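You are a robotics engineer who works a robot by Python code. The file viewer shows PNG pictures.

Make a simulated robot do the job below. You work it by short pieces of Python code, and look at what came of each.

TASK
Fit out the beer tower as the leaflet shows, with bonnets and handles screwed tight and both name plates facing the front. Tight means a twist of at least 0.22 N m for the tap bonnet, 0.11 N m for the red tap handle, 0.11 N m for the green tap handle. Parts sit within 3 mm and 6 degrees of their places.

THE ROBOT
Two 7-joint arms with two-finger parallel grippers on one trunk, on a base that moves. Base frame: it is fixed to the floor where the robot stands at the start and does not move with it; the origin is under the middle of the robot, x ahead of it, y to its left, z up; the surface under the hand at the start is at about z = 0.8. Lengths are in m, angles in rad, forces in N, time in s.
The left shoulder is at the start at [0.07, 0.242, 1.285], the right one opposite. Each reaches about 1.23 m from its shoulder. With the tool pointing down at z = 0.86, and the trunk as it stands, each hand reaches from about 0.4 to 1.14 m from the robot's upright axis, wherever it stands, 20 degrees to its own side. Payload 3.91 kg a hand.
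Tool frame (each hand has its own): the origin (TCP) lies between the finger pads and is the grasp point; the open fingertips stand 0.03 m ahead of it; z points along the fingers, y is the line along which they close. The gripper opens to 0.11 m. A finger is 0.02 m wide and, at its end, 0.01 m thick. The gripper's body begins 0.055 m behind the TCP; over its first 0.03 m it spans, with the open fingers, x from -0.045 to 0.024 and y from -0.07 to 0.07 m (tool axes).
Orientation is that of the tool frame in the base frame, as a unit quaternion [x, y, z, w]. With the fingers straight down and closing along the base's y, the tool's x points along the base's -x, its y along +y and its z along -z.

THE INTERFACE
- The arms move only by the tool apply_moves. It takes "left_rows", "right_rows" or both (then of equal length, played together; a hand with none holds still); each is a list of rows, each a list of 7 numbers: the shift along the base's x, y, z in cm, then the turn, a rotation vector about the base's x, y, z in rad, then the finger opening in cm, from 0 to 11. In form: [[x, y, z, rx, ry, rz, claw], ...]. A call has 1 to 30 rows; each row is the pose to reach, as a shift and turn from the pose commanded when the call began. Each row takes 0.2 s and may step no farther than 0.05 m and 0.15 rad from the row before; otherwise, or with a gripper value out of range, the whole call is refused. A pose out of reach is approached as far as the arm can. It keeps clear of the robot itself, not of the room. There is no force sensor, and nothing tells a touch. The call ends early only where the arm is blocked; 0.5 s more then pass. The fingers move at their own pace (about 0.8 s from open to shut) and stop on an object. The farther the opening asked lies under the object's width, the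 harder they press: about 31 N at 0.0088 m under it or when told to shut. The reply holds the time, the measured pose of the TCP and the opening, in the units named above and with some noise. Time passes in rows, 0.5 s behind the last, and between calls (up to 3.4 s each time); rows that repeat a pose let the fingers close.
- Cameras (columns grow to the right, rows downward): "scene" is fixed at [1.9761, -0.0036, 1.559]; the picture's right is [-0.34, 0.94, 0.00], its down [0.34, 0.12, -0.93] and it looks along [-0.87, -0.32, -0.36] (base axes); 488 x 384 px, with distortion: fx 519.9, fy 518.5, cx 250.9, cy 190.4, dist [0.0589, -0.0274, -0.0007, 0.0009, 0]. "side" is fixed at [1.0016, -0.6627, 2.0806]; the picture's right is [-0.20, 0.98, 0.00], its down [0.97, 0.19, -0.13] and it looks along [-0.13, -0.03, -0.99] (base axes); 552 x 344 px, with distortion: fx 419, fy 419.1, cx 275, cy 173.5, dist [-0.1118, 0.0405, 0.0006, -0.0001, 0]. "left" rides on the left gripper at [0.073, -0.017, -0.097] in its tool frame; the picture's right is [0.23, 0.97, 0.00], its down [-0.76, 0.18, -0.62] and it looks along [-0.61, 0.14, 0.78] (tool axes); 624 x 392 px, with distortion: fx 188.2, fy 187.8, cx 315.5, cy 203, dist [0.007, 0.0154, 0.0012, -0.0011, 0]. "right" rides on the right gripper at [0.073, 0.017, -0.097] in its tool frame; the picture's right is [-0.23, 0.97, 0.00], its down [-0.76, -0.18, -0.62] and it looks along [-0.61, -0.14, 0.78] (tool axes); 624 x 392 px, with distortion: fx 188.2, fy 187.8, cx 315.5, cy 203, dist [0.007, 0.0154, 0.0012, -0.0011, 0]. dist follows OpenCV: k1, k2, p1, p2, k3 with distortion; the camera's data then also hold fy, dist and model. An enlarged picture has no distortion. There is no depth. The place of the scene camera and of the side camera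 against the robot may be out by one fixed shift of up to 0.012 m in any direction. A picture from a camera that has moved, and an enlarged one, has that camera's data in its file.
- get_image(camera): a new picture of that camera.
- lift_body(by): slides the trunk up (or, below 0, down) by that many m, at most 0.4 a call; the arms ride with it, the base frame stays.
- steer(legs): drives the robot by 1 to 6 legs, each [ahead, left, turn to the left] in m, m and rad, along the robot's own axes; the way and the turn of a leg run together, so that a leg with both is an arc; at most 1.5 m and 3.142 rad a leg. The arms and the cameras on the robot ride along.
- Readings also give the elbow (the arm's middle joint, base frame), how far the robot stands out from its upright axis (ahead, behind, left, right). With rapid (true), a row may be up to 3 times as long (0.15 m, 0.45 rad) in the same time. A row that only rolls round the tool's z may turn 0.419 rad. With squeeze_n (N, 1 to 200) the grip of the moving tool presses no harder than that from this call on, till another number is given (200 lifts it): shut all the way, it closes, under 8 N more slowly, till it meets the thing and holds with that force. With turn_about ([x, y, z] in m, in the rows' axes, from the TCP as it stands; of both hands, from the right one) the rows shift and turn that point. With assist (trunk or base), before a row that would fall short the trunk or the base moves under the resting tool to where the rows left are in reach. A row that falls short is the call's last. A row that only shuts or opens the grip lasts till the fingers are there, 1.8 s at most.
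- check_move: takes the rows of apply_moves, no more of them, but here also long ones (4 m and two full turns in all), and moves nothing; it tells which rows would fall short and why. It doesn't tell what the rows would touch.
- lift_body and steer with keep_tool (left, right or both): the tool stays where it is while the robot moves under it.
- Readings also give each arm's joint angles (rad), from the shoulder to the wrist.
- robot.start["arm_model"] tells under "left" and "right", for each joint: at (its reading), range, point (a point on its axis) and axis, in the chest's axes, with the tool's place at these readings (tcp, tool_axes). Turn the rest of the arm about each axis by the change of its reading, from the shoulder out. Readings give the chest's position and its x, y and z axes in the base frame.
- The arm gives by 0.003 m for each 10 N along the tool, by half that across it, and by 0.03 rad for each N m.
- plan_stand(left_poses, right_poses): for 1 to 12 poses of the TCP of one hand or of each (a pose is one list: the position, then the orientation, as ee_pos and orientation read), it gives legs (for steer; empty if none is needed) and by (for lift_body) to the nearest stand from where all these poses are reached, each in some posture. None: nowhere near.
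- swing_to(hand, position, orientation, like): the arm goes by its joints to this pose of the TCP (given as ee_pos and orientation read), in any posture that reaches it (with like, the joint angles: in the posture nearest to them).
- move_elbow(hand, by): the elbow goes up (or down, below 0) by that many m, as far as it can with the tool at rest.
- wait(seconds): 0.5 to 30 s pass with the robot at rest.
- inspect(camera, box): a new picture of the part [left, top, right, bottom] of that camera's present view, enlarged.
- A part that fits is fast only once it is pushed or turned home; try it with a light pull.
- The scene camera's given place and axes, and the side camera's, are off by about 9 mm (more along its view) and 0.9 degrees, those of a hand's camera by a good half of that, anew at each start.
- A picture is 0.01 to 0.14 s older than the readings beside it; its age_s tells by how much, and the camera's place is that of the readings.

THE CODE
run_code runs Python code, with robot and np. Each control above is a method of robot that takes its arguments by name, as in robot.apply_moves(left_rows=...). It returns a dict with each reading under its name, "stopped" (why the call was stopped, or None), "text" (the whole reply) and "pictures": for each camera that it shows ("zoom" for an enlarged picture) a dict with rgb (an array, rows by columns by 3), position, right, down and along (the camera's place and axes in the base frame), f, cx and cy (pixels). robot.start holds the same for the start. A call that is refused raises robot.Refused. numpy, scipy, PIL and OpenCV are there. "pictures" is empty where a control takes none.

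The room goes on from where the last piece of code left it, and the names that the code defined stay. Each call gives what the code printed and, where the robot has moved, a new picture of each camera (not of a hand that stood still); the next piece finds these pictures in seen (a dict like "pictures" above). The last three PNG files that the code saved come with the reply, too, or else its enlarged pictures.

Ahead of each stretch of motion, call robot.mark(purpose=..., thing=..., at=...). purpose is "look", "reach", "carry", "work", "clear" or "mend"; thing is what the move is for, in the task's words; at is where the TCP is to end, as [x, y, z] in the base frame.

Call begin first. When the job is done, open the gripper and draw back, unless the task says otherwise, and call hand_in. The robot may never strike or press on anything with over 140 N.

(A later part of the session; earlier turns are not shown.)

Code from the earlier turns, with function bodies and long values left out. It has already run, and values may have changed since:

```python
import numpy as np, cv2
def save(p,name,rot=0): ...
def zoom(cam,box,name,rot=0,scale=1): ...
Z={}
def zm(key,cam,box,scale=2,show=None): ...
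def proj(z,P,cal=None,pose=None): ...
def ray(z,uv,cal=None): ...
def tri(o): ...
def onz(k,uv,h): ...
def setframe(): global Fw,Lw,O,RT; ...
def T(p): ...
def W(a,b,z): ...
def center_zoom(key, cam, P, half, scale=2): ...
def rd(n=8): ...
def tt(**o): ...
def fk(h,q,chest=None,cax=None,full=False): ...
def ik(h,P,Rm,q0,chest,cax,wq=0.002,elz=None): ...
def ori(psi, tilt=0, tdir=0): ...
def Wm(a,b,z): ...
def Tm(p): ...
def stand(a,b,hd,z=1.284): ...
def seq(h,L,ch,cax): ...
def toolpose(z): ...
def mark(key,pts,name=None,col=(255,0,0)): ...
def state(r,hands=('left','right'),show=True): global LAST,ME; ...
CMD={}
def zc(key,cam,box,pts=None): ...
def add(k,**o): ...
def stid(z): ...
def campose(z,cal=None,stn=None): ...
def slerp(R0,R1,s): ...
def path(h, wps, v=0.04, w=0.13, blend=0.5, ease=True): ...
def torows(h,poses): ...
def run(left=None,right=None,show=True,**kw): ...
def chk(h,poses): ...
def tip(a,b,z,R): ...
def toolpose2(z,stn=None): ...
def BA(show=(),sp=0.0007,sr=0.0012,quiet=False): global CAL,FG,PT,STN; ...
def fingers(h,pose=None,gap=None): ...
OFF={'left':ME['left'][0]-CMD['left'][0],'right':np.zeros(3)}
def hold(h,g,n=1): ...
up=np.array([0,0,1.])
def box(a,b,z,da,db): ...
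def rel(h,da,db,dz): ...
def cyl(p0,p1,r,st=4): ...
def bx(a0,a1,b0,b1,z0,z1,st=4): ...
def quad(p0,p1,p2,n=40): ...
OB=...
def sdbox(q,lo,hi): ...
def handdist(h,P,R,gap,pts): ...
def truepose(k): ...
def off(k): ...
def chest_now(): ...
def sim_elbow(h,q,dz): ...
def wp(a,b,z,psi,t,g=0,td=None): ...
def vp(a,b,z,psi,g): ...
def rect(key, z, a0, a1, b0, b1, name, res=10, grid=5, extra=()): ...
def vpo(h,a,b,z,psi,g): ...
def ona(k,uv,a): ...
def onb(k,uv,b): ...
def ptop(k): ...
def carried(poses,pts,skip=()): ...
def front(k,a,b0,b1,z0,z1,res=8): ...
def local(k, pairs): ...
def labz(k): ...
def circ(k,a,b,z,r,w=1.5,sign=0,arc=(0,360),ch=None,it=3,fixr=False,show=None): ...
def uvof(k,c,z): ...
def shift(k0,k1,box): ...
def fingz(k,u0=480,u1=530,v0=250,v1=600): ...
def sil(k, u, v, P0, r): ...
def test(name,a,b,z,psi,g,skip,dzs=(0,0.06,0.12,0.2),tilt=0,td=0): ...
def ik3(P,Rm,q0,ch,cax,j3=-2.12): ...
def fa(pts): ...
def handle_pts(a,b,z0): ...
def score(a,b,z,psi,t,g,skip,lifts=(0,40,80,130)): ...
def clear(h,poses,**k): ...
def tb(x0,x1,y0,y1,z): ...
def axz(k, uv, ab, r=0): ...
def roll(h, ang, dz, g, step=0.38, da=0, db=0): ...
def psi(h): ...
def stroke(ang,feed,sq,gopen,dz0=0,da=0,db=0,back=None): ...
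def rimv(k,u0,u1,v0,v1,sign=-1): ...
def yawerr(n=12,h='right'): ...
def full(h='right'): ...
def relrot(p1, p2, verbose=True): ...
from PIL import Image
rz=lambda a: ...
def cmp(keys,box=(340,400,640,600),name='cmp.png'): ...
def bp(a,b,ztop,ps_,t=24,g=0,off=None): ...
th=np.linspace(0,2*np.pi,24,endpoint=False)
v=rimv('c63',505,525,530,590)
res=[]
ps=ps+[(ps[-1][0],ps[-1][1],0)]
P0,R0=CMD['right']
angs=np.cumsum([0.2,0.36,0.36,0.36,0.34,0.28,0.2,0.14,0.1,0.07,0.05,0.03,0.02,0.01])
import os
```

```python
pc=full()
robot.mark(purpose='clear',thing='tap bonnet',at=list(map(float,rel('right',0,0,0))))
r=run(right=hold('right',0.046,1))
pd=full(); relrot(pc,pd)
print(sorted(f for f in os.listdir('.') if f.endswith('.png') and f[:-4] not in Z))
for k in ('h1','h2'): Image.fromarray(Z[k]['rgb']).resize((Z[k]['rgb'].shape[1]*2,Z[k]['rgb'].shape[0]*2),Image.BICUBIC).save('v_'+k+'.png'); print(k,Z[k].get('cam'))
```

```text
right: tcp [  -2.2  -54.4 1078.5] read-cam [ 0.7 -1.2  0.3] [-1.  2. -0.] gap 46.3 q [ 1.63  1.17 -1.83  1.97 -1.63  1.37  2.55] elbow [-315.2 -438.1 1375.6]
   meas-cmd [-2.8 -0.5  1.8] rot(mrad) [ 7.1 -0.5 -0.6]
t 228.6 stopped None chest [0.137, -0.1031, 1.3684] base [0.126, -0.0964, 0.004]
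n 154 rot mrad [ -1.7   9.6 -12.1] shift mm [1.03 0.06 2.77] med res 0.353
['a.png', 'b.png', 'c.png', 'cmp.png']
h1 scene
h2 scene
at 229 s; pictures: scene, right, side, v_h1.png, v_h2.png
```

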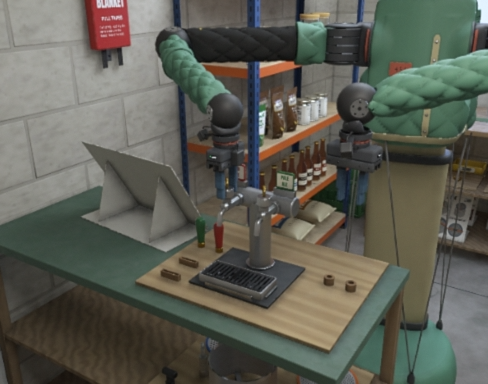

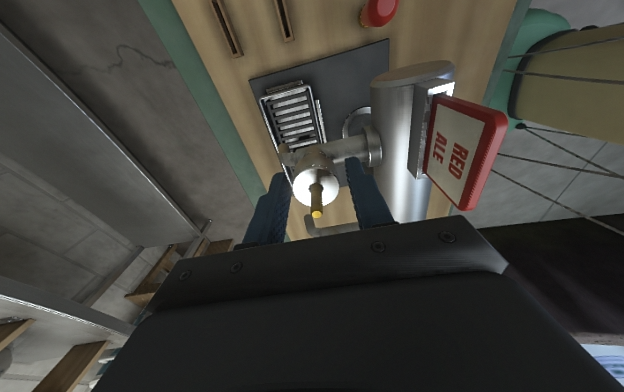

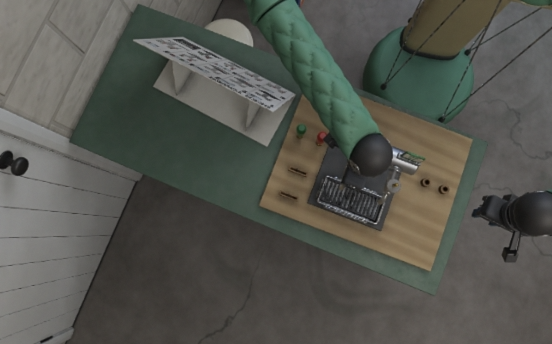

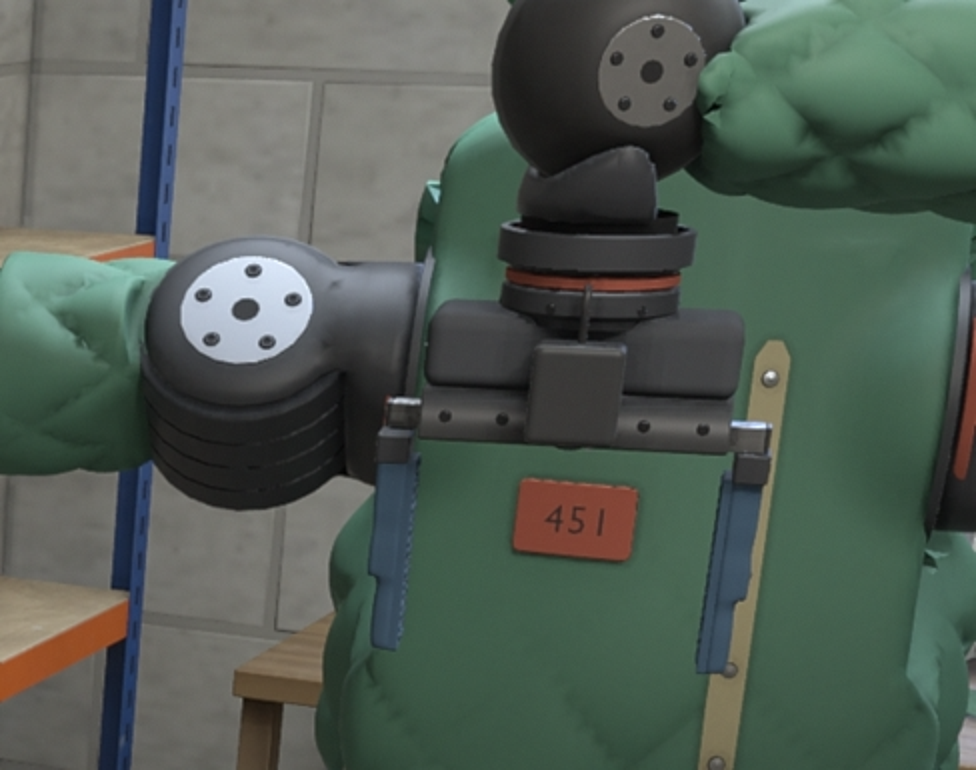

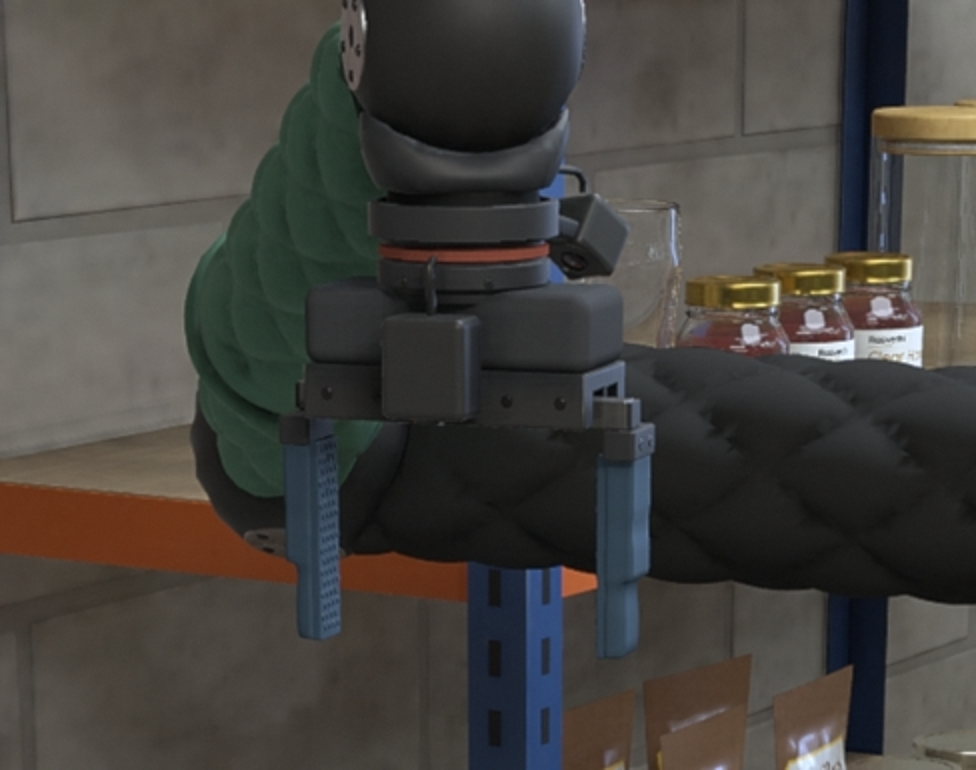

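```python
ims=[cv2.resize(Z[k]['rgb'],(468,294),interpolation=cv2.INTER_AREA) for k in ['s1','s2','s3','r1','r2','r3','r4','r5','fr']]
Image.fromarray(np.vstack([np.hstack(ims[i:i+3]) for i in (0,3,6)])).save('cmp.png')
```

```text
at 229 s; pictures: cmp.png
```

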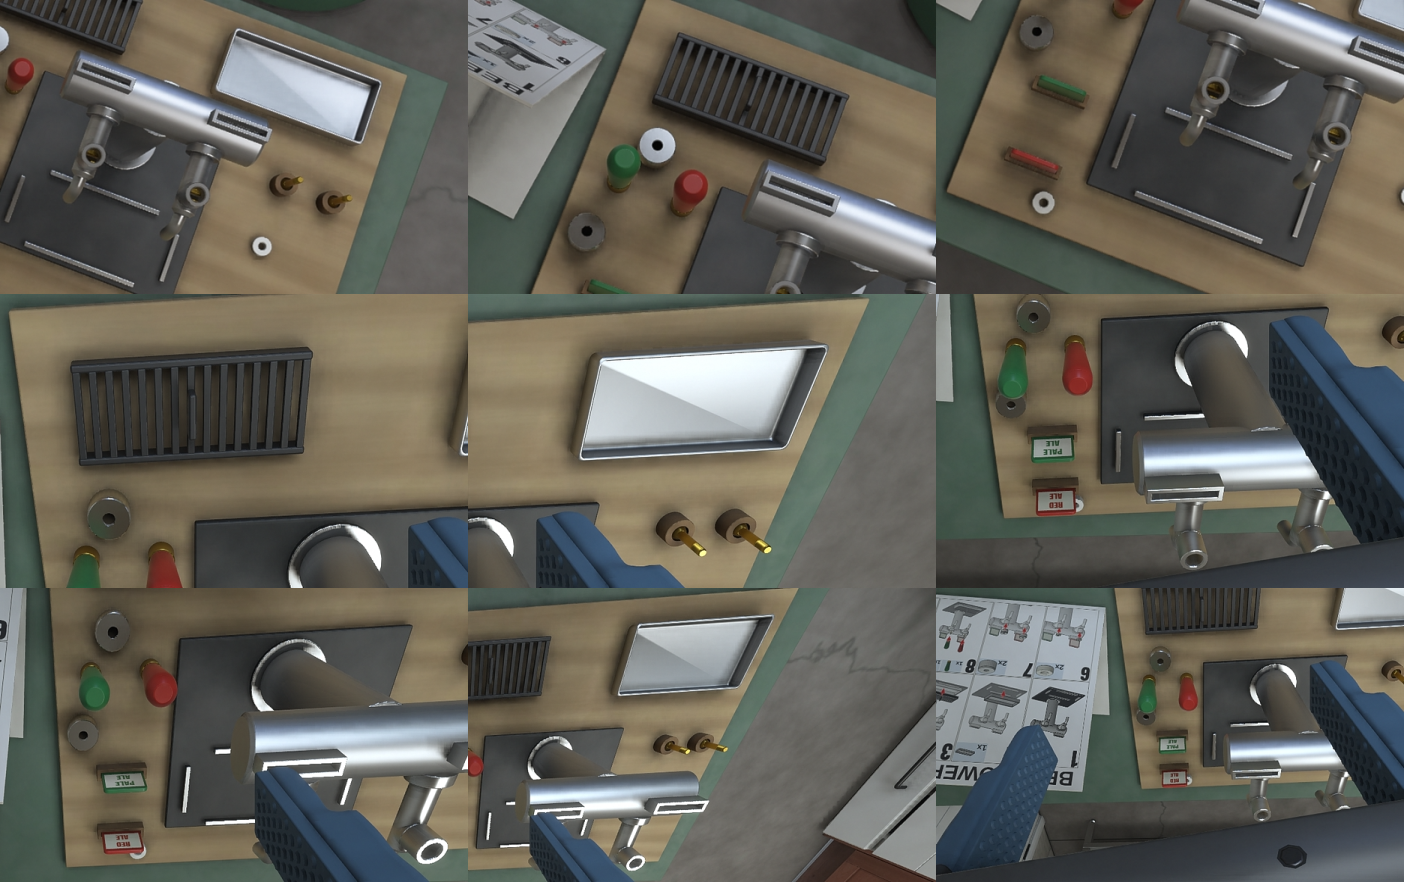

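```python
z=zc('s66','side',[128,20,308,132])
z1=zc('s67','side',[160,30,252,88]); z2=zc('s68','side',[210,50,302,108])
```

```text
at 229 s; pictures: s66.png, s67.png, s68.png
```

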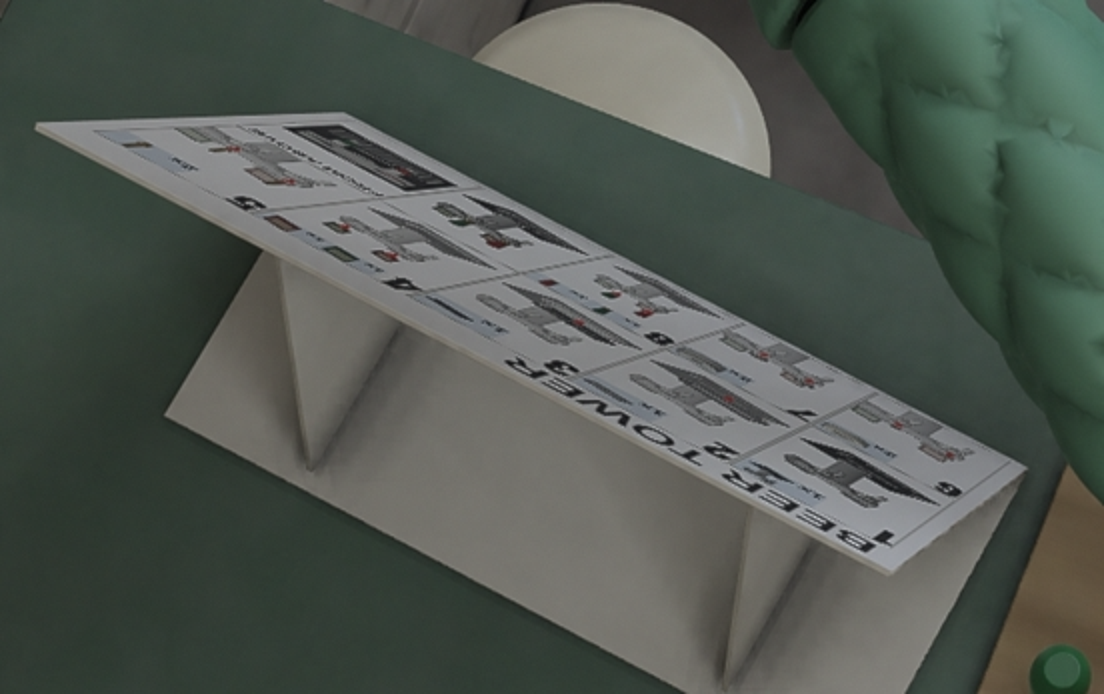

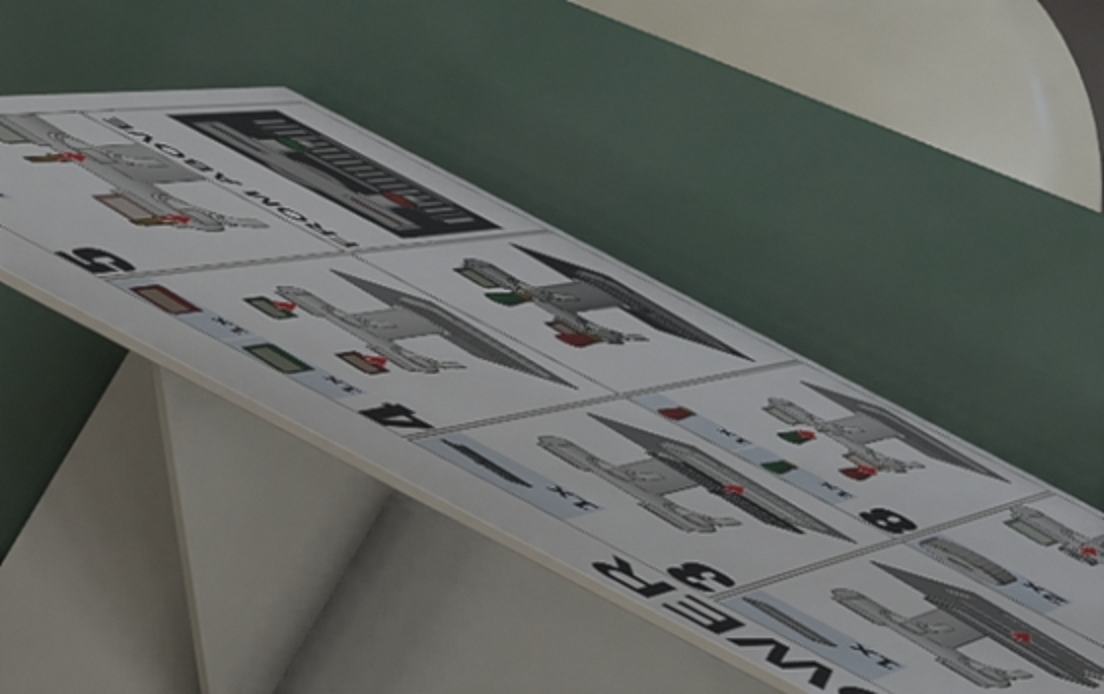

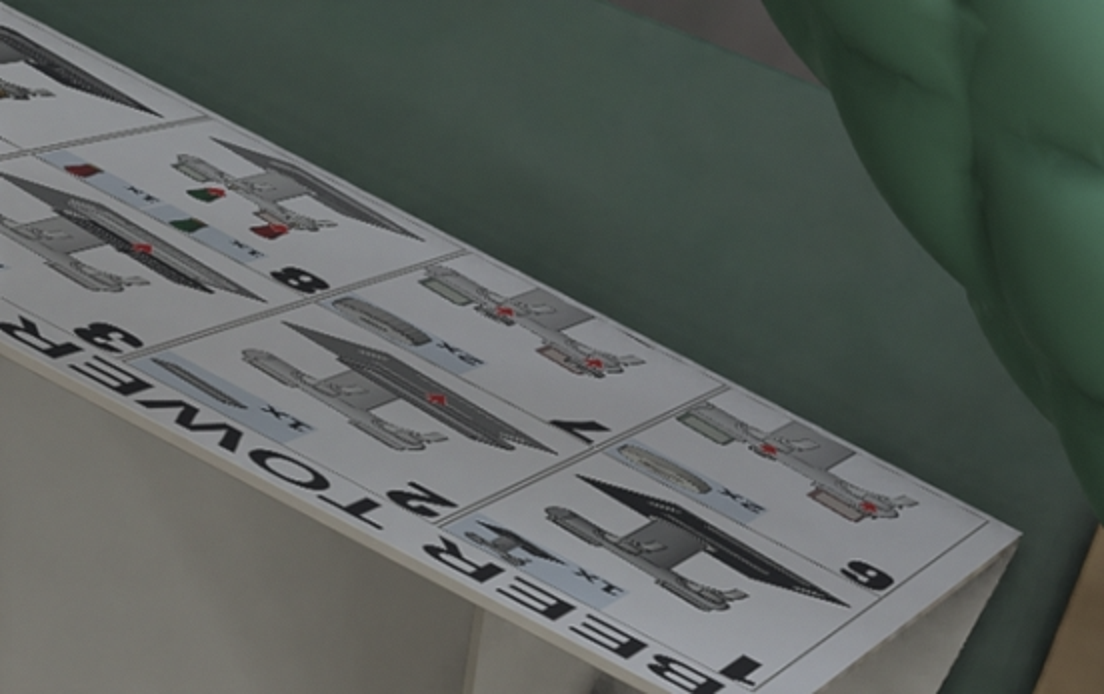

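```python
def col(a,b,z,ps_,t,g,skip,lifts,da=0,db=0):
    out=[]
    for lf in lifts:
        s=min(lf,100)/100
        P,Rm,_=wp(a+da*s,b+db*s,z+lf,ps_,abs(t),g,td=ps_ if t>0 else ps_+180); best=(99,'')
        for n,o in OB.items():
            if n in skip: continue
            d,k=handdist('right',P,Rm,g,o)
            if d<best[0]: best=(round(float(d)),n+'/'+k)
        out.append(best)
    return out
L=(0,25,50,75,100,130,160,200)
for ps_,t in [(-100,12),(-100,15),(-110,14),(-110,17),(-120,16)]:
    print(ps_,t,col(-95.6,-148.4,878,ps_,t,0.042,('hred',),L))
print()
for ps_,t in [(-120,0),(-110,0),(50,0),(60,0),(70,0),(220,0),(120,0)]:
    for db in (0,25):
        print(ps_,t,db,col(-96.6,-213.6,878,ps_,t,0.042,('hred','hgrn'),L,db=db))
```

```text
-100 12 [(15, 'leaflet/cam'), (13, 'bar/block'), (13, 'bar/block'), (15, 'bar/block'), (23, 'holdR/block'), (26, 'predT/block'), (31, 'bar/finger'), (45, 'holdR/finger')]
-100 15 [(9, 'leaflet/cam'), (17, 'bar/block'), (17, 'bar/block'), (21, 'bar/block'), (28, 'holdR/block'), (29, 'bar/finger'), (31, 'bar/finger'), (45, 'holdR/finger')]
-110 14 [(18, 'bar/block'), (14, 'bar/block'), (15, 'bar/block'), (17, 'bar/block'), (26, 'holdR/block'), (24, 'bar/finger'), (27, 'bar/finger'), (44, 'holdR/finger')]
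-110 17 [(23, 'bar/block'), (19, 'bar/block'), (19, 'bar/block'), (22, 'bar/block'), (29, 'bar/finger'), (24, 'bar/finger'), (28, 'bar/finger'), (44, 'holdR/finger')]
-120 16 [(19, 'bar/block'), (17, 'bar/block'), (18, 'bar/block'), (18, 'bar/block'), (24, 'bar/finger'), (19, 'bar/finger'), (24, 'bar/finger'), (41, 'holdR/finger')]

-120 0 0 [(30, 'leaflet/flange'), (29, 'leaflet/body'), (23, 'leaflet/body'), (22, 'leaflet/body'), (22, 'leaflet/body'), (35, 'leaflet/body'), (44, 'leaflet/finger'), (50, 'leaflet/finger')]
-120 0 25 [(30, 'leaflet/flange'), (34, 'leaflet/body'), (35, 'leaflet/body'), (40, 'bar/block'), (39, 'holdR/block'), (45, 'predT/block'), (47, 'predT/block'), (72, 'predT/block')]
-110 0 0 [(20, 'leaflet/cam'), (30, 'leaflet/flange'), (32, 'leaflet/flange'), (32, 'leaflet/body'), (32, 'leaflet/body'), (42, 'leaflet/body'), (48, 'leaflet/finger'), (53, 'leaflet/finger')]
-110 0 25 [(20, 'leaflet/cam'), (33, 'leaflet/cam'), (43, 'leaflet/flange'), (40, 'bar/block'), (40, 'holdR/block'), (46, 'predT/block'), (48, 'predT/block'), (72, 'predT/block')]
50 0 0 [(20, 'leaflet/block'), (20, 'leaflet/body'), (14, 'leaflet/body'), (14, 'leaflet/body'), (14, 'leaflet/body'), (31, 'leaflet/body'), (40, 'leaflet/finger'), (48, 'leaflet/finger')]
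50 0 25 [(20, 'leaflet/block'), (24, 'leaflet/body'), (27, 'leaflet/body'), (33, 'leaflet/body'), (39, 'leaflet/body'), (48, 'leaflet/body'), (55, 'bar/finger'), (67, 'holdR/finger')]
60 0 0 [(19, 'leaflet/block'), (19, 'leaflet/block'), (21, 'leaflet/block'), (22, 'leaflet/body'), (22, 'leaflet/body'), (35, 'leaflet/body'), (44, 'leaflet/finger'), (50, 'leaflet/finger')]
60 0 25 [(19, 'leaflet/block'), (21, 'bar/cam'), (26, 'bar/cam'), (31, 'predT/cam'), (27, 'predT/cam'), (40, 'predT/cam'), (59, 'bar/finger'), (72, 'holdR/finger')]
70 0 0 [(15, 'bar/cam'), (16, 'bar/cam'), (19, 'leaflet/block'), (25, 'leaflet/block'), (32, 'leaflet/body'), (42, 'leaflet/body'), (48, 'leaflet/finger'), (53, 'leaflet/finger')]
70 0 25 [(15, 'bar/cam'), (10, 'bar/cam'), (15, 'holdR/cam'), (16, 'predT/cam'), (13, 'predT/cam'), (29, 'predT/cam'), (54, 'predT/cam'), (77, 'holdR/finger')]
220 0 0 [(19, 'leaflet/body'), (10, 'leaflet/body'), (8, 'leaflet/body'), (8, 'leaflet/body'), (13, 'leaflet/body'), (31, 'leaflet/body'), (38, 'leaflet/finger'), (47, 'leaflet/finger')]
220 0 25 [(19, 'leaflet/body'), (15, 'leaflet/body'), (21, 'leaflet/body'), (27, 'leaflet/body'), (35, 'leaflet/body'), (45, 'predT/body'), (48, 'predT/body'), (63, 'holdR/finger')]
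120 0 0 [(7, 'bar/cam'), (10, 'bar/cam'), (21, 'leaflet/block'), (23, 'leaflet/block'), (30, 'leaflet/block'), (42, 'leaflet/block'), (55, 'leaflet/finger'), (68, 'leaflet/finger')]
120 0 25 [(7, 'bar/cam'), (5, 'bar/cam'), (16, 'bar/cam'), (20, 'predT/cam'), (18, 'predT/cam'), (33, 'predT/cam'), (48, 'predT/body'), (64, 'predT/finger')]
at 229 s; pictures: none, as the robot has not moved
```

```python
print(psi('right'))
def hp(a,b,zg,ps_,t,g,d=0.018,off=None):
    # pose with the point (a,b,zg) at tool z=d
    R=ori(ps_,t,ps_); return (Wm(a,b,zg)-R[:,2]*d-(OFF['right'] if off is None else off),R,g)
OFF['right']=RT@np.array([-2.0,-0.2,1.8])/1000
pc_=Tm(CMD['right'][0]); p0=psi('right')
w=[vp(pc_[0],pc_[1],1118,p0,0.046), hp(-30,-125,1128,-100,9,0.044), hp(-90,-152,1075,-108,16,0.043), hp(-95.6,-149.4,990,-108,16,0.043), hp(-95.6,-148.4,928,-108,16,0.043)]
ps=path('right',w,v=0.04,w=0.13,blend=0.5)
qe=clear('right',ps,thr=45); chk('right',ps)
for P,R,g in ps: print(Tm(P+R[:,2]*0.03))
clear('right',[hp(-95.6,-148.4,z,-108,16,0.043) for z in(920,900,888)],q=qe,thr=45)
```

```text
-89.81354700959795
right 12 {'bar': (15.3, 'block', 10), 'holdR': (24.2, 'block', 9), 'leaflet': (39.3, 'cam', 11), 'hred': (15.2, 'finger', 11), 'hgrn': (44.3, 'finger', 11), 'tapR': (10.5, 'finger', 0), 'predT': (14.5, 'finger', 4), 'levR': (10.5, 'finger', 0)}
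   q min [ 1.46  1.17 -1.95  1.96 -1.68  0.9   2.54] max [ 1.7   1.52 -1.78  2.12 -1.51  1.44  2.64] end elbow [-443. -513. 1342.]
12 rows: every row is in reach
[   0.6  -53.9 1056.8]
[   0.5  -54.2 1084.1]
[  -4.2  -65.5 1109.9]
[ -15.1  -91.8 1115.8]
[ -33.1 -119.3 1107.3]
[ -57.4 -135.8 1088. ]
[ -78.4 -144.5 1062.3]
[ -89.  -147.5 1027.9]
[ -91.4 -146.5  990.6]
[ -92.5 -145.7  951.6]
[ -92.6 -145.2  924.6]
[ -92.6 -145.1  914.7]
right 3 {'bar': (14.8, 'block', 0), 'holdR': (33.1, 'block', 0), 'leaflet': (22.0, 'cam', 2), 'hred': (5.9, 'finger', 1), 'hgrn': (31.9, 'finger', 2), 'predT': (40.5, 'block', 0)}
   q min [ 1.42  1.41 -1.98  2.   -1.7   0.83  2.64] max [ 1.46  1.44 -1.96  2.04 -1.68  0.88  2.65] end elbow [-427. -506. 1333.]
at 229 s; pictures: scene, side
```

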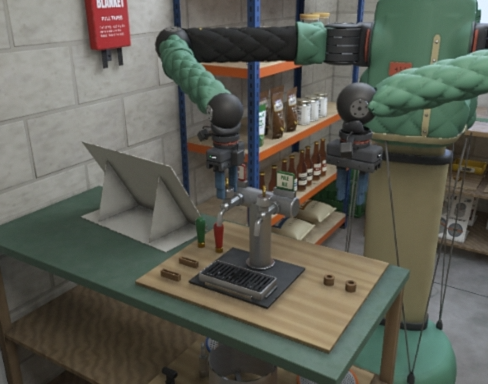

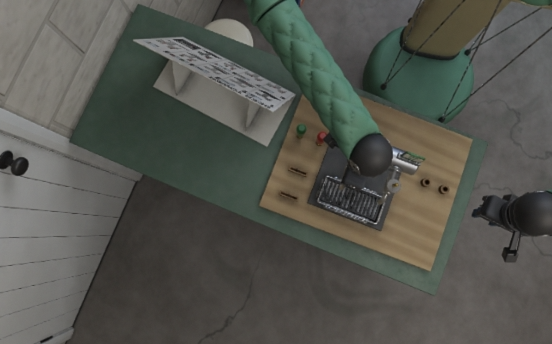

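```python
w=[vp(pc_[0],pc_[1],1120,p0,0.046), hp(-20,-140,1128,-100,9,0.044), hp(-88,-162,1075,-108,16,0.043), hp(-96.6,-155,990,-108,16,0.043), hp(-96,-150.4,928,-108,16,0.043)]
ps=path('right',w,v=0.035,w=0.13,blend=0.5)
qe=clear('right',ps,thr=45)
robot.mark(purpose='reach',thing='red tap handle',at=list(map(float,hp(-95.6,-148.4,888,-108,16,0)[0])))
r=run(right=ps)
zc('r69','right',[250,95,380,205],[Wm(-95.6,-148.4,904.8)])
center_zoom('c69','scene',Wm(-96,-150,900),32)
center_zoom('c69b','scene',Wm(-96,-150,1020),45)
```

```text
right 14 {'bar': (17.2, 'block', 13), 'holdR': (28.1, 'block', 11), 'leaflet': (38.7, 'cam', 13), 'hred': (15.4, 'finger', 13), 'hgrn': (42.4, 'finger', 13), 'tapR': (9.3, 'finger', 0), 'predT': (30.4, 'finger', 5), 'levR': (10.5, 'finger', 0)}
   q min [ 1.47  1.17 -1.95  1.96 -1.67  0.9   2.53] max [ 1.7   1.53 -1.77  2.11 -1.5   1.45  2.64] end elbow [-445. -514. 1342.]
right: tcp [ -99.5 -155.9  945. ] read-cam [-1.  -1.1 -0.6] [ 1.  2. -2.] gap 43.6 q [ 1.45  1.46 -1.93  2.05 -1.68  0.9   2.64] elbow [-456.9 -514.9 1347.1]
   meas-cmd [-4.  -1.   1.5] rot(mrad) [3.  1.6 0.2]
t 232.4 stopped None chest [0.1353, -0.104, 1.3697] base [0.126, -0.0964, 0.004]
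at 232 s; pictures: scene, right, side, r69.png, c69.png, c69b.png
```

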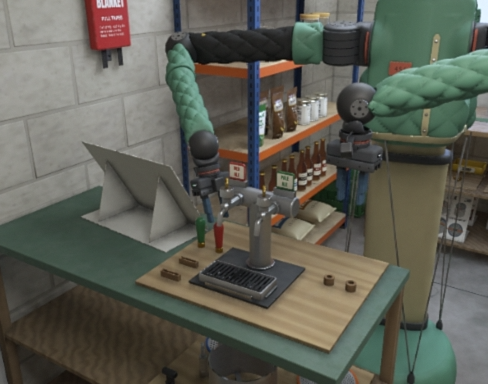

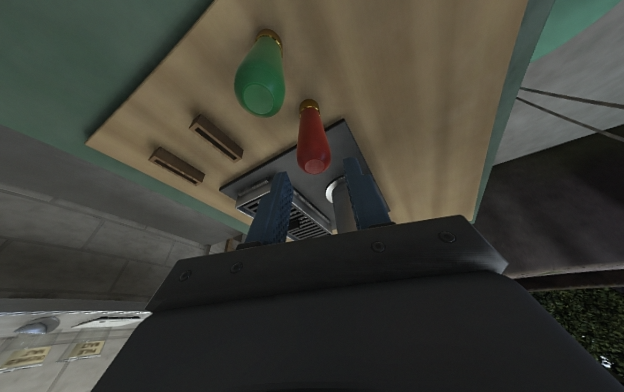

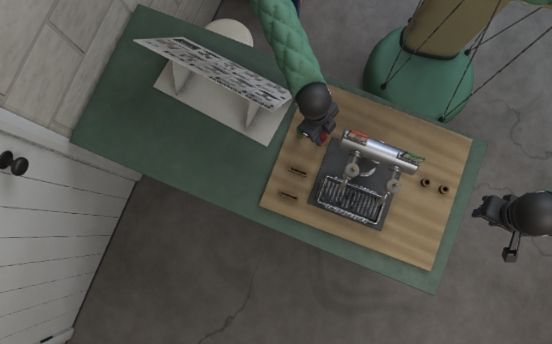

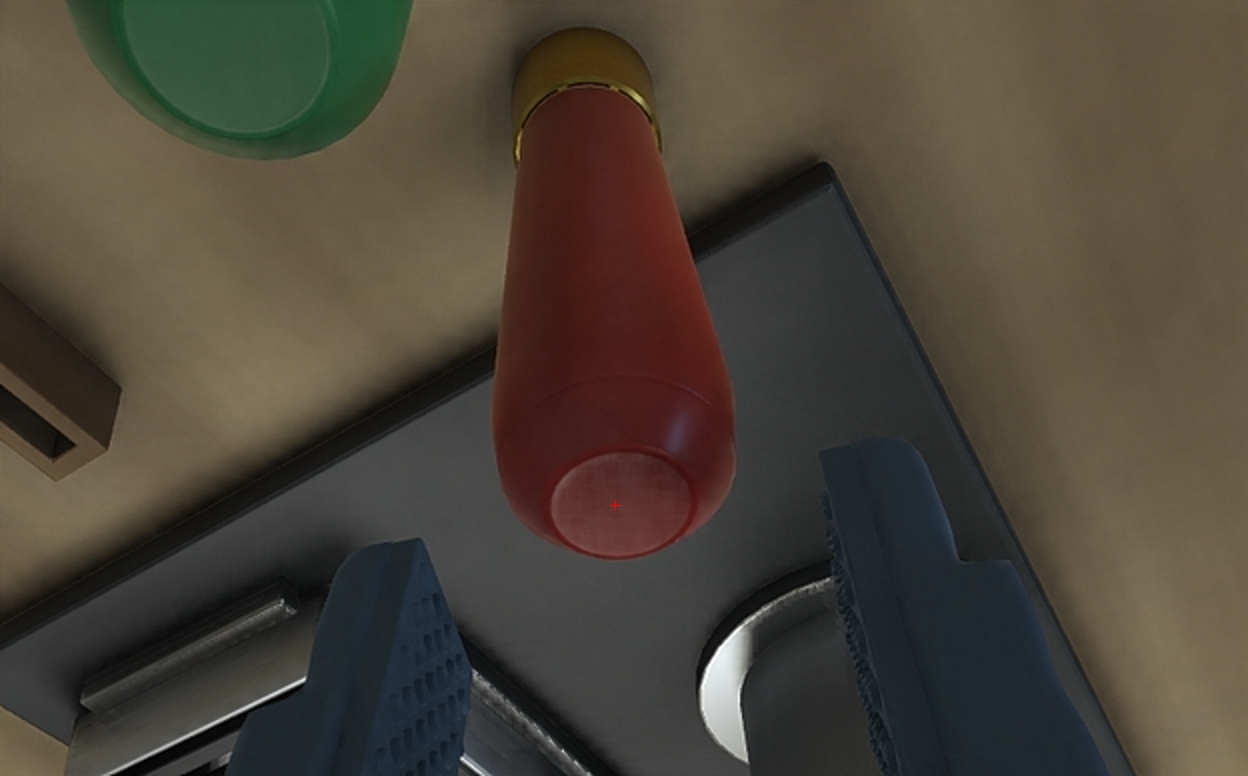

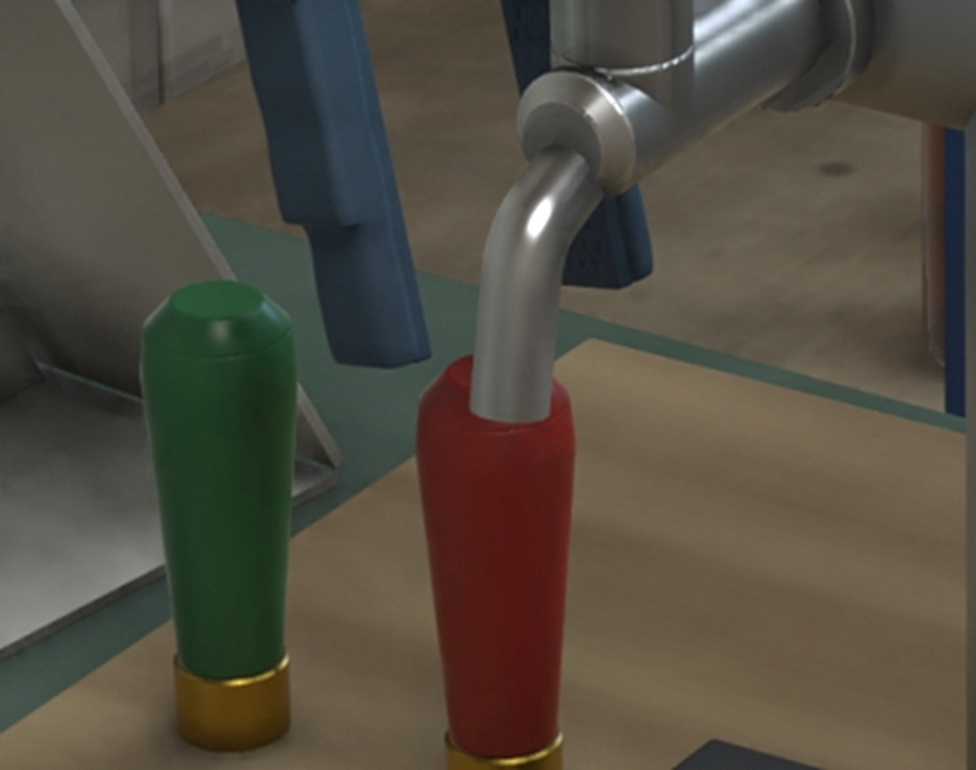

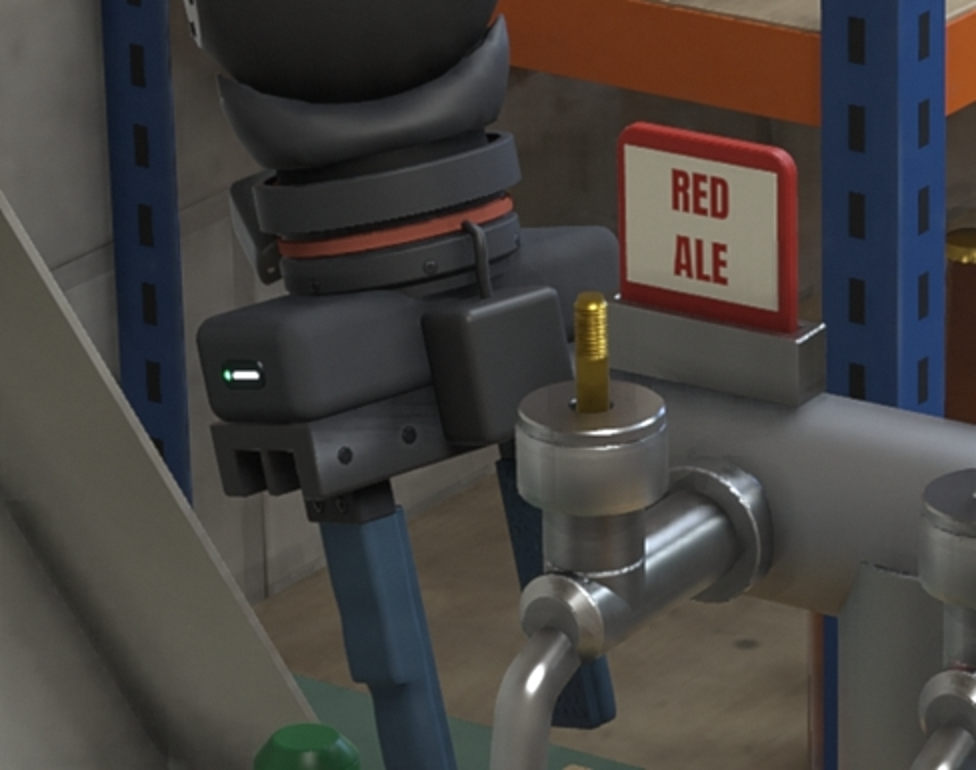

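```python
tp,tR=truepose('r69')
hr=Tm(onz('r69',(622,504),0.9048)); print('top',hr)
c=circ('r69',hr[0],hr[1],904.8,8.7,w=1.5,sign=-1,ch=(0,1,1))
zc('r70','right',[215,20,335,130]); 
print('grip point now',Tm(tp+tR[:,2]*0.018))
# profile from the scene picture
print([ (v,axz('c69',(220,v),(-96.6,-213.6),r)) for v,r in [(298,0),(356,14.5),(685,10.5),(750,10.5)]])
g=Z['c69']['rgb'].astype(float); s=Z['c69']['scale']
for v in range(320,680,20):
    row=g[int(v/s)]; m=(row[:,1]-row[:,0]); m=m[int(120/s):int(330/s)]; idx=np.where(m>8)[0]
    print(v,axz('c69',(220,v),(-96.6,-213.6),0),(idx.max()-idx.min()+1)*s/5.12)
```

```text
top [ -96.4 -148.2  904.8]
r69 circle [ -96.04 -148.08    8.33] inliers 0.99
grip point now [ -98.  -151.2  927.7]
[(298, 903.9), (356, 898.25), (685, 824.74), (750, 810.3)]
320 899.18 35.546875
340 894.88 36.71875
360 890.57 36.71875
380 886.25 36.71875
400 881.92 36.71875
420 877.58 35.9375
440 873.24 28.125
460 868.88 27.734375
480 864.52 26.5625
500 860.15 33.59375
520 855.76 29.296875
540 851.37 24.21875
560 846.97 23.828125
580 842.57 24.609375
600 838.15 31.640625
620 833.72 32.03125
640 829.28 31.640625
660 824.84 18.75
at 232 s; pictures: r70.png
```

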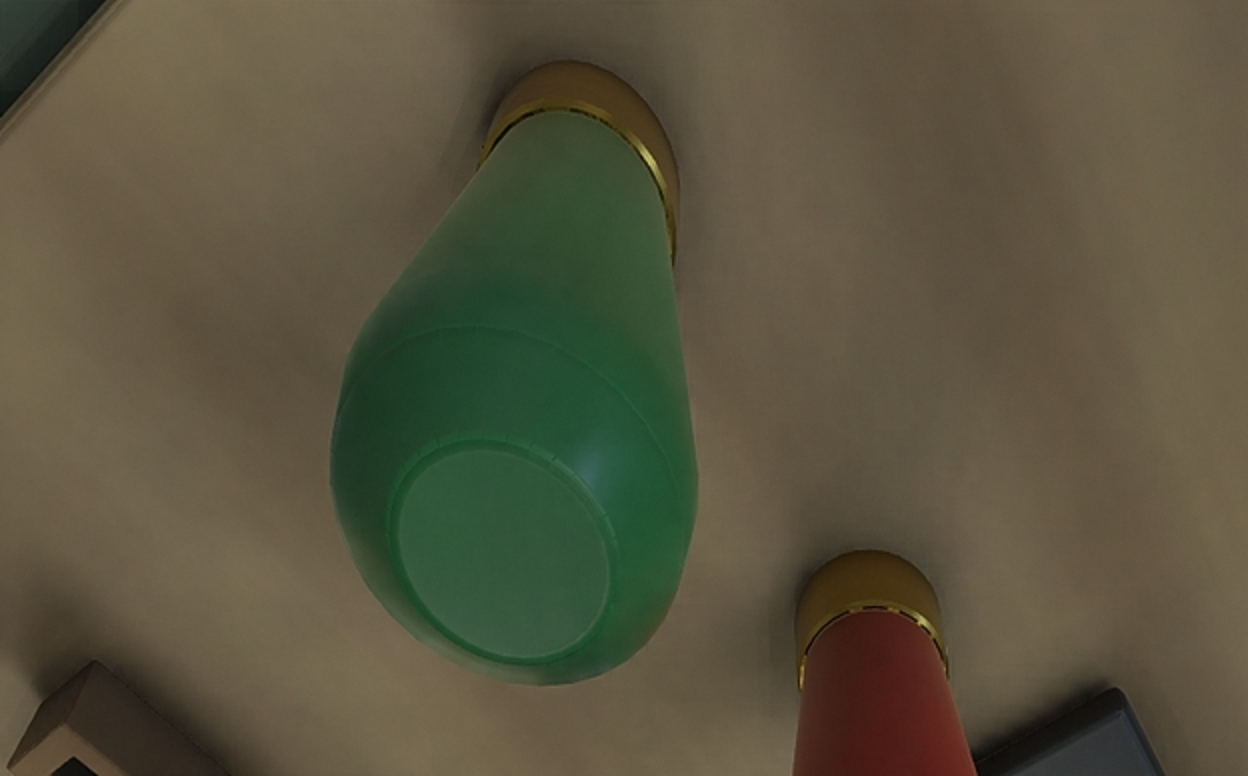

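```python
Pg=rel('right',1.6,2.8,-39.7); Rg=CMD['right'][1]
ps=path('right',[(Pg,Rg,0.042)],v=0.013)
robot.mark(purpose='reach',thing='red tap handle',at=list(map(float,Pg)))
r=run(right=ps+[(Pg,Rg,0.042),(Pg,Rg,0)],squeeze_n=24)
zc('r71','right',[245,100,385,215])
center_zoom('c71','scene',Wm(-96,-150,860),32)
```

```text
right: tcp [ -96.4 -152.2  905.8] read-cam [-0.8 -0.7  0.1] [-0.  4. -2.] gap 29.5 q [ 1.39  1.41 -1.94  2.01 -1.72  0.83  2.66] elbow [-438.3 -505.3 1334.6]
   meas-cmd [-2.4 -0.1  2. ] rot(mrad) [3.9 0.1 0.8]
t 234.9 stopped None chest [0.1353, -0.1036, 1.3697] base [0.126, -0.0964, 0.004]
at 235 s; pictures: scene, right, side, r71.png, c71.png
```

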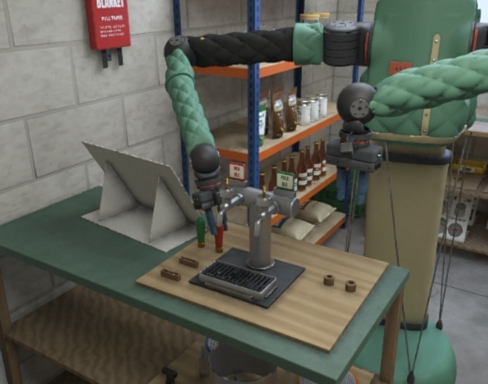

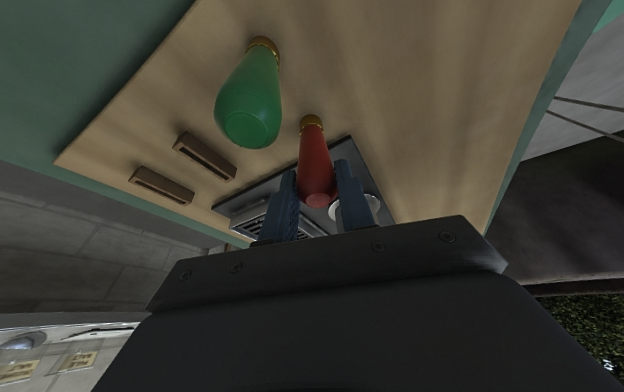

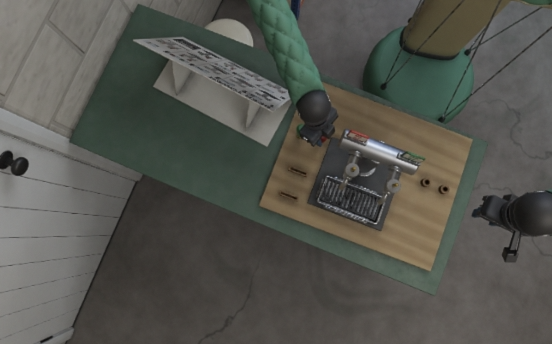

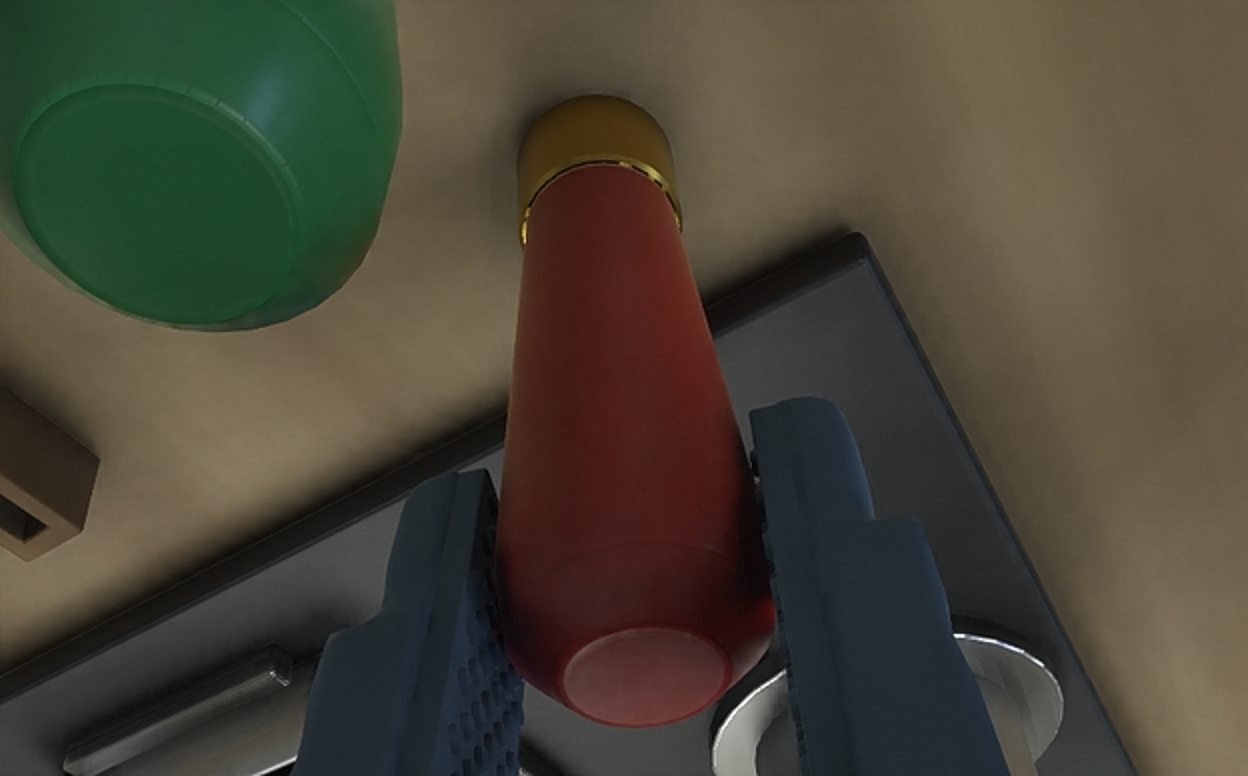

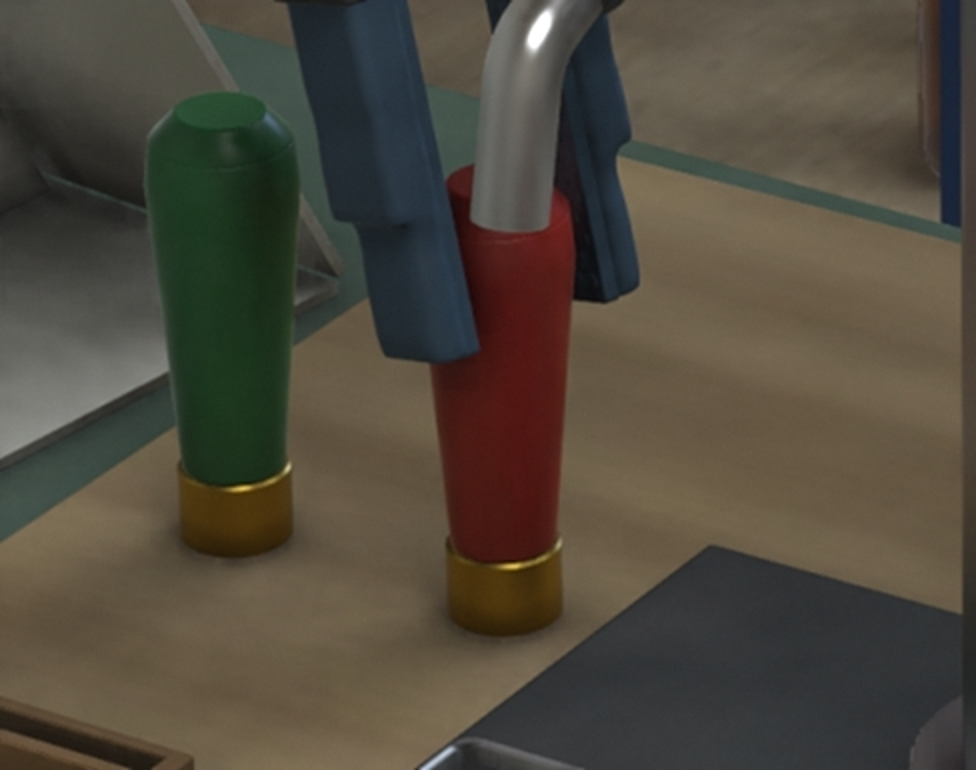

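```python
tp,tR=truepose('r71')
hr=Tm(onz('r71',(645,676),0.9048)); c=circ('r71',hr[0],hr[1],904.8,8.33,w=1.0,sign=-1,ch=(0,1,1))
cb=circ('r71',c[0],c[1],809.9,11.0,w=1.5,sign=-1,ch=(1,0.5,-1.5),arc=(190,310),fixr=True)
mark('r71',[Wm(c[0]+11*np.cos(t),c[1]+11*np.sin(t),z) for t in np.radians(np.arange(150,360,30)) for z in (809.9,824.7)])
HT=(Wm(c[0],c[1],904.8)-tp)@tR; hax=up@tR; HB=HT-hax*0.0949; print(HT*1000,HB*1000,hax)
OB_hred=OB.pop('hred',None)
def hb(a,b,zb,ps_,t=16,g=0,off=None):
    R=ori(ps_,t,ps_); return (Wm(a,b,zb)-R@HB-(OFF['right'] if off is None else off),R,g)
print('cmd bottom now',Tm(CMD['right'][0]+OFF['right']+CMD['right'][1]@HB))
w=[hb(-95.6,-150,850,-108),hb(-94,-156,940,-108),hb(-60,-155,1040,-85),hb(-15,-110,1112,-52),hb(-1,-60,1114,-22),hb(-0.6,-55.4,1100,-15)]
ps=path('right',w,v=0.035,w=0.135,blend=0.5)
qe=clear('right',ps,thr=45); chk('right',ps)
e1=np.cross(hax,[0,1,0]); e1/=np.linalg.norm(e1); e2=np.cross(hax,e1)
Hpts=np.array([HB+hax*h+r_*(e1*np.cos(t)+e2*np.sin(t)) for h,r_ in((0,0),(0,.006),(0,.011),(.015,.011),(.035,.012),(.055,.0135),(.075,.015),(.09,.014)) for t in th])
carried([(P+OFF['right'],R,g) for P,R,g in ps],Hpts)
for P,R,g in ps: print(Tm(P+OFF['right']+R@HB), np.round(np.degrees(np.arccos((R@hax)[2])),1))
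```

```text
r71 circle [ -95.28 -148.78    8.37] inliers 1.0
r71 circle [ -94.72 -147.83   11.  ] inliers 0.95
[-3.1917  0.023   1.9862] [23.2997 -0.0997 93.1136] [-0.2792  0.0013 -0.9602]
cmd bottom now [ -94.8 -149.2  809.7]
right 18 {'bar': (15.4, 'block', 1), 'holdR': (25.1, 'block', 2), 'leaflet': (25.4, 'cam', 0), 'hgrn': (35.4, 'finger', 0), 'predT': (31.9, 'block', 2)}
   q min [ 1.4   1.13 -1.94  1.83 -1.7   0.85  1.14] max [ 1.7   1.5  -1.68  2.09 -1.25  1.66  2.65] end elbow [-296. -428. 1391.]
18 rows: every row is in reach
  part levR 6.2 17
[ -95.  -149.4  818.3] 0.2
[ -95.3 -150.2  843.4] 0.2
[ -95.1 -151.9  877.7] 0.2
[ -94.4 -154.1  912.3] 0.2
[ -90.  -155.5  946.3] 0.2
[ -80.6 -155.5  979.3] 0.2
[ -69.5 -155.2 1012. ] 0.2
[ -58.6 -151.5 1039.5] 0.2
[ -48.  -142.9 1059.3] 0.2
[ -37.5 -132.4 1076. ] 0.2
[ -27.1 -121.9 1092.7] 0.2
[ -17.9 -111.1 1106.5] 0.2
[ -12.1  -99.  1112.3] 0.2
[  -8.4  -86.2 1112.9] 0.2
[  -4.8  -73.4 1113.5] 0.2
[  -1.9  -62.5 1110.4] 0.2
[  -0.7  -56.6 1103.8] 0.2
[  -0.6  -55.4 1100. ] 0.2
at 235 s; pictures: scene, side, r71.png
```

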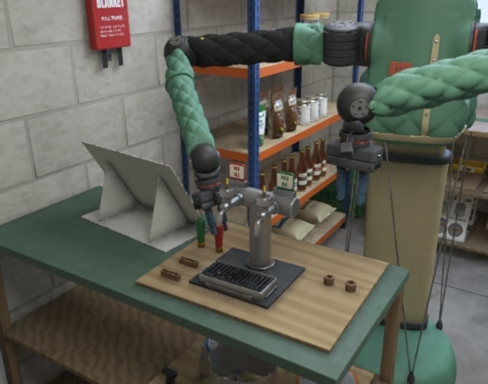

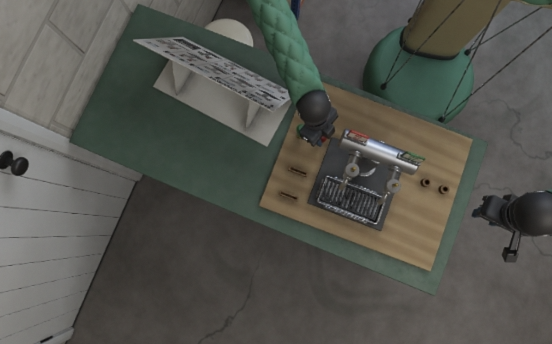

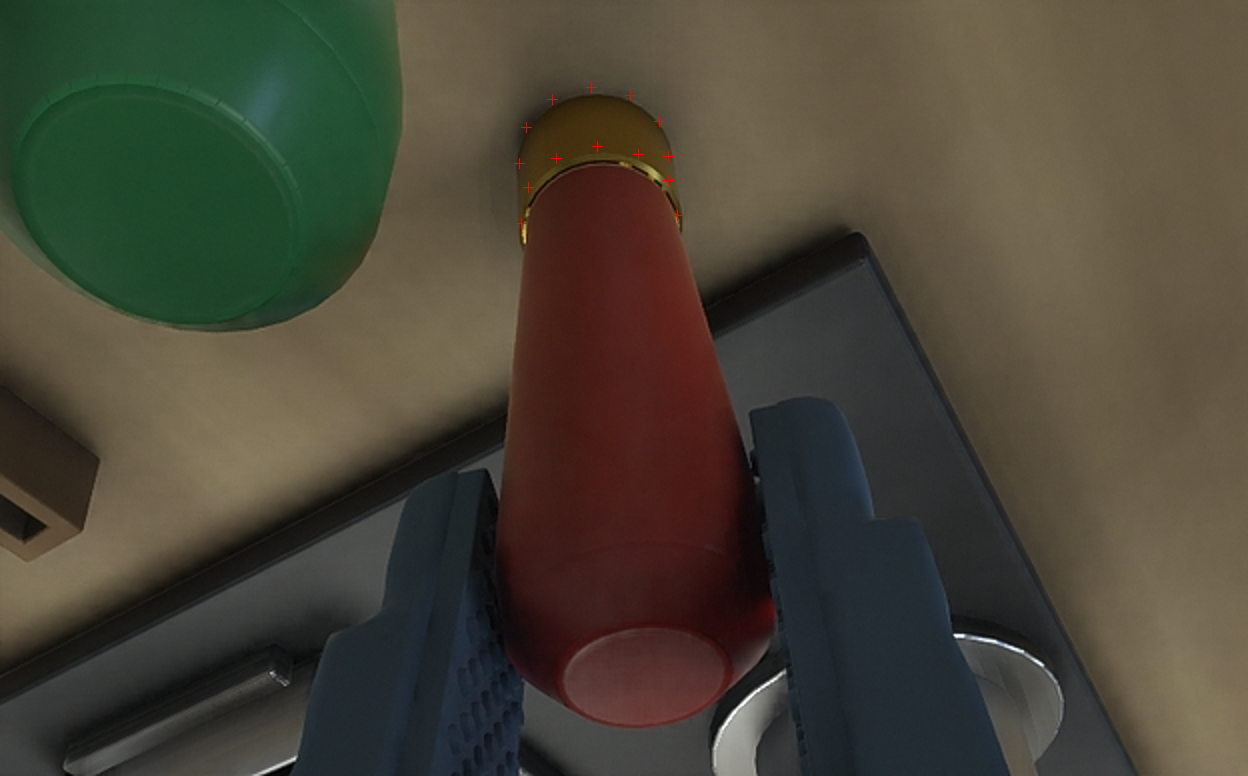

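```python
robot.mark(purpose='carry',thing='red tap handle',at=list(map(float,hb(-0.6,-55.4,1084,-15)[0])))
r=run(right=ps)
zc('r72','right',[265,85,355,160])
zc('r72b','right',[245,100,385,215])
center_zoom('c72','scene',Wm(0,-55,1100),25)
```

```text
right: tcp [   4.   -55.8 1195.1] read-cam [ 0.8 -1.3 -1.1] [1. 1. 1.] gap 29.5 q [ 1.71  1.14 -1.71  1.84 -1.27  1.65  1.15] elbow [-303.5 -425.2 1400.6]
   meas-cmd [-0.6  0.4  0.9] rot(mrad) [ 1.8  5.7 -4.9]
t 239.0 stopped None chest [0.1377, -0.103, 1.3691] base [0.126, -0.0964, 0.004]
at 239 s; pictures: scene, right, side, r72.png, r72b.png, c72.png
```

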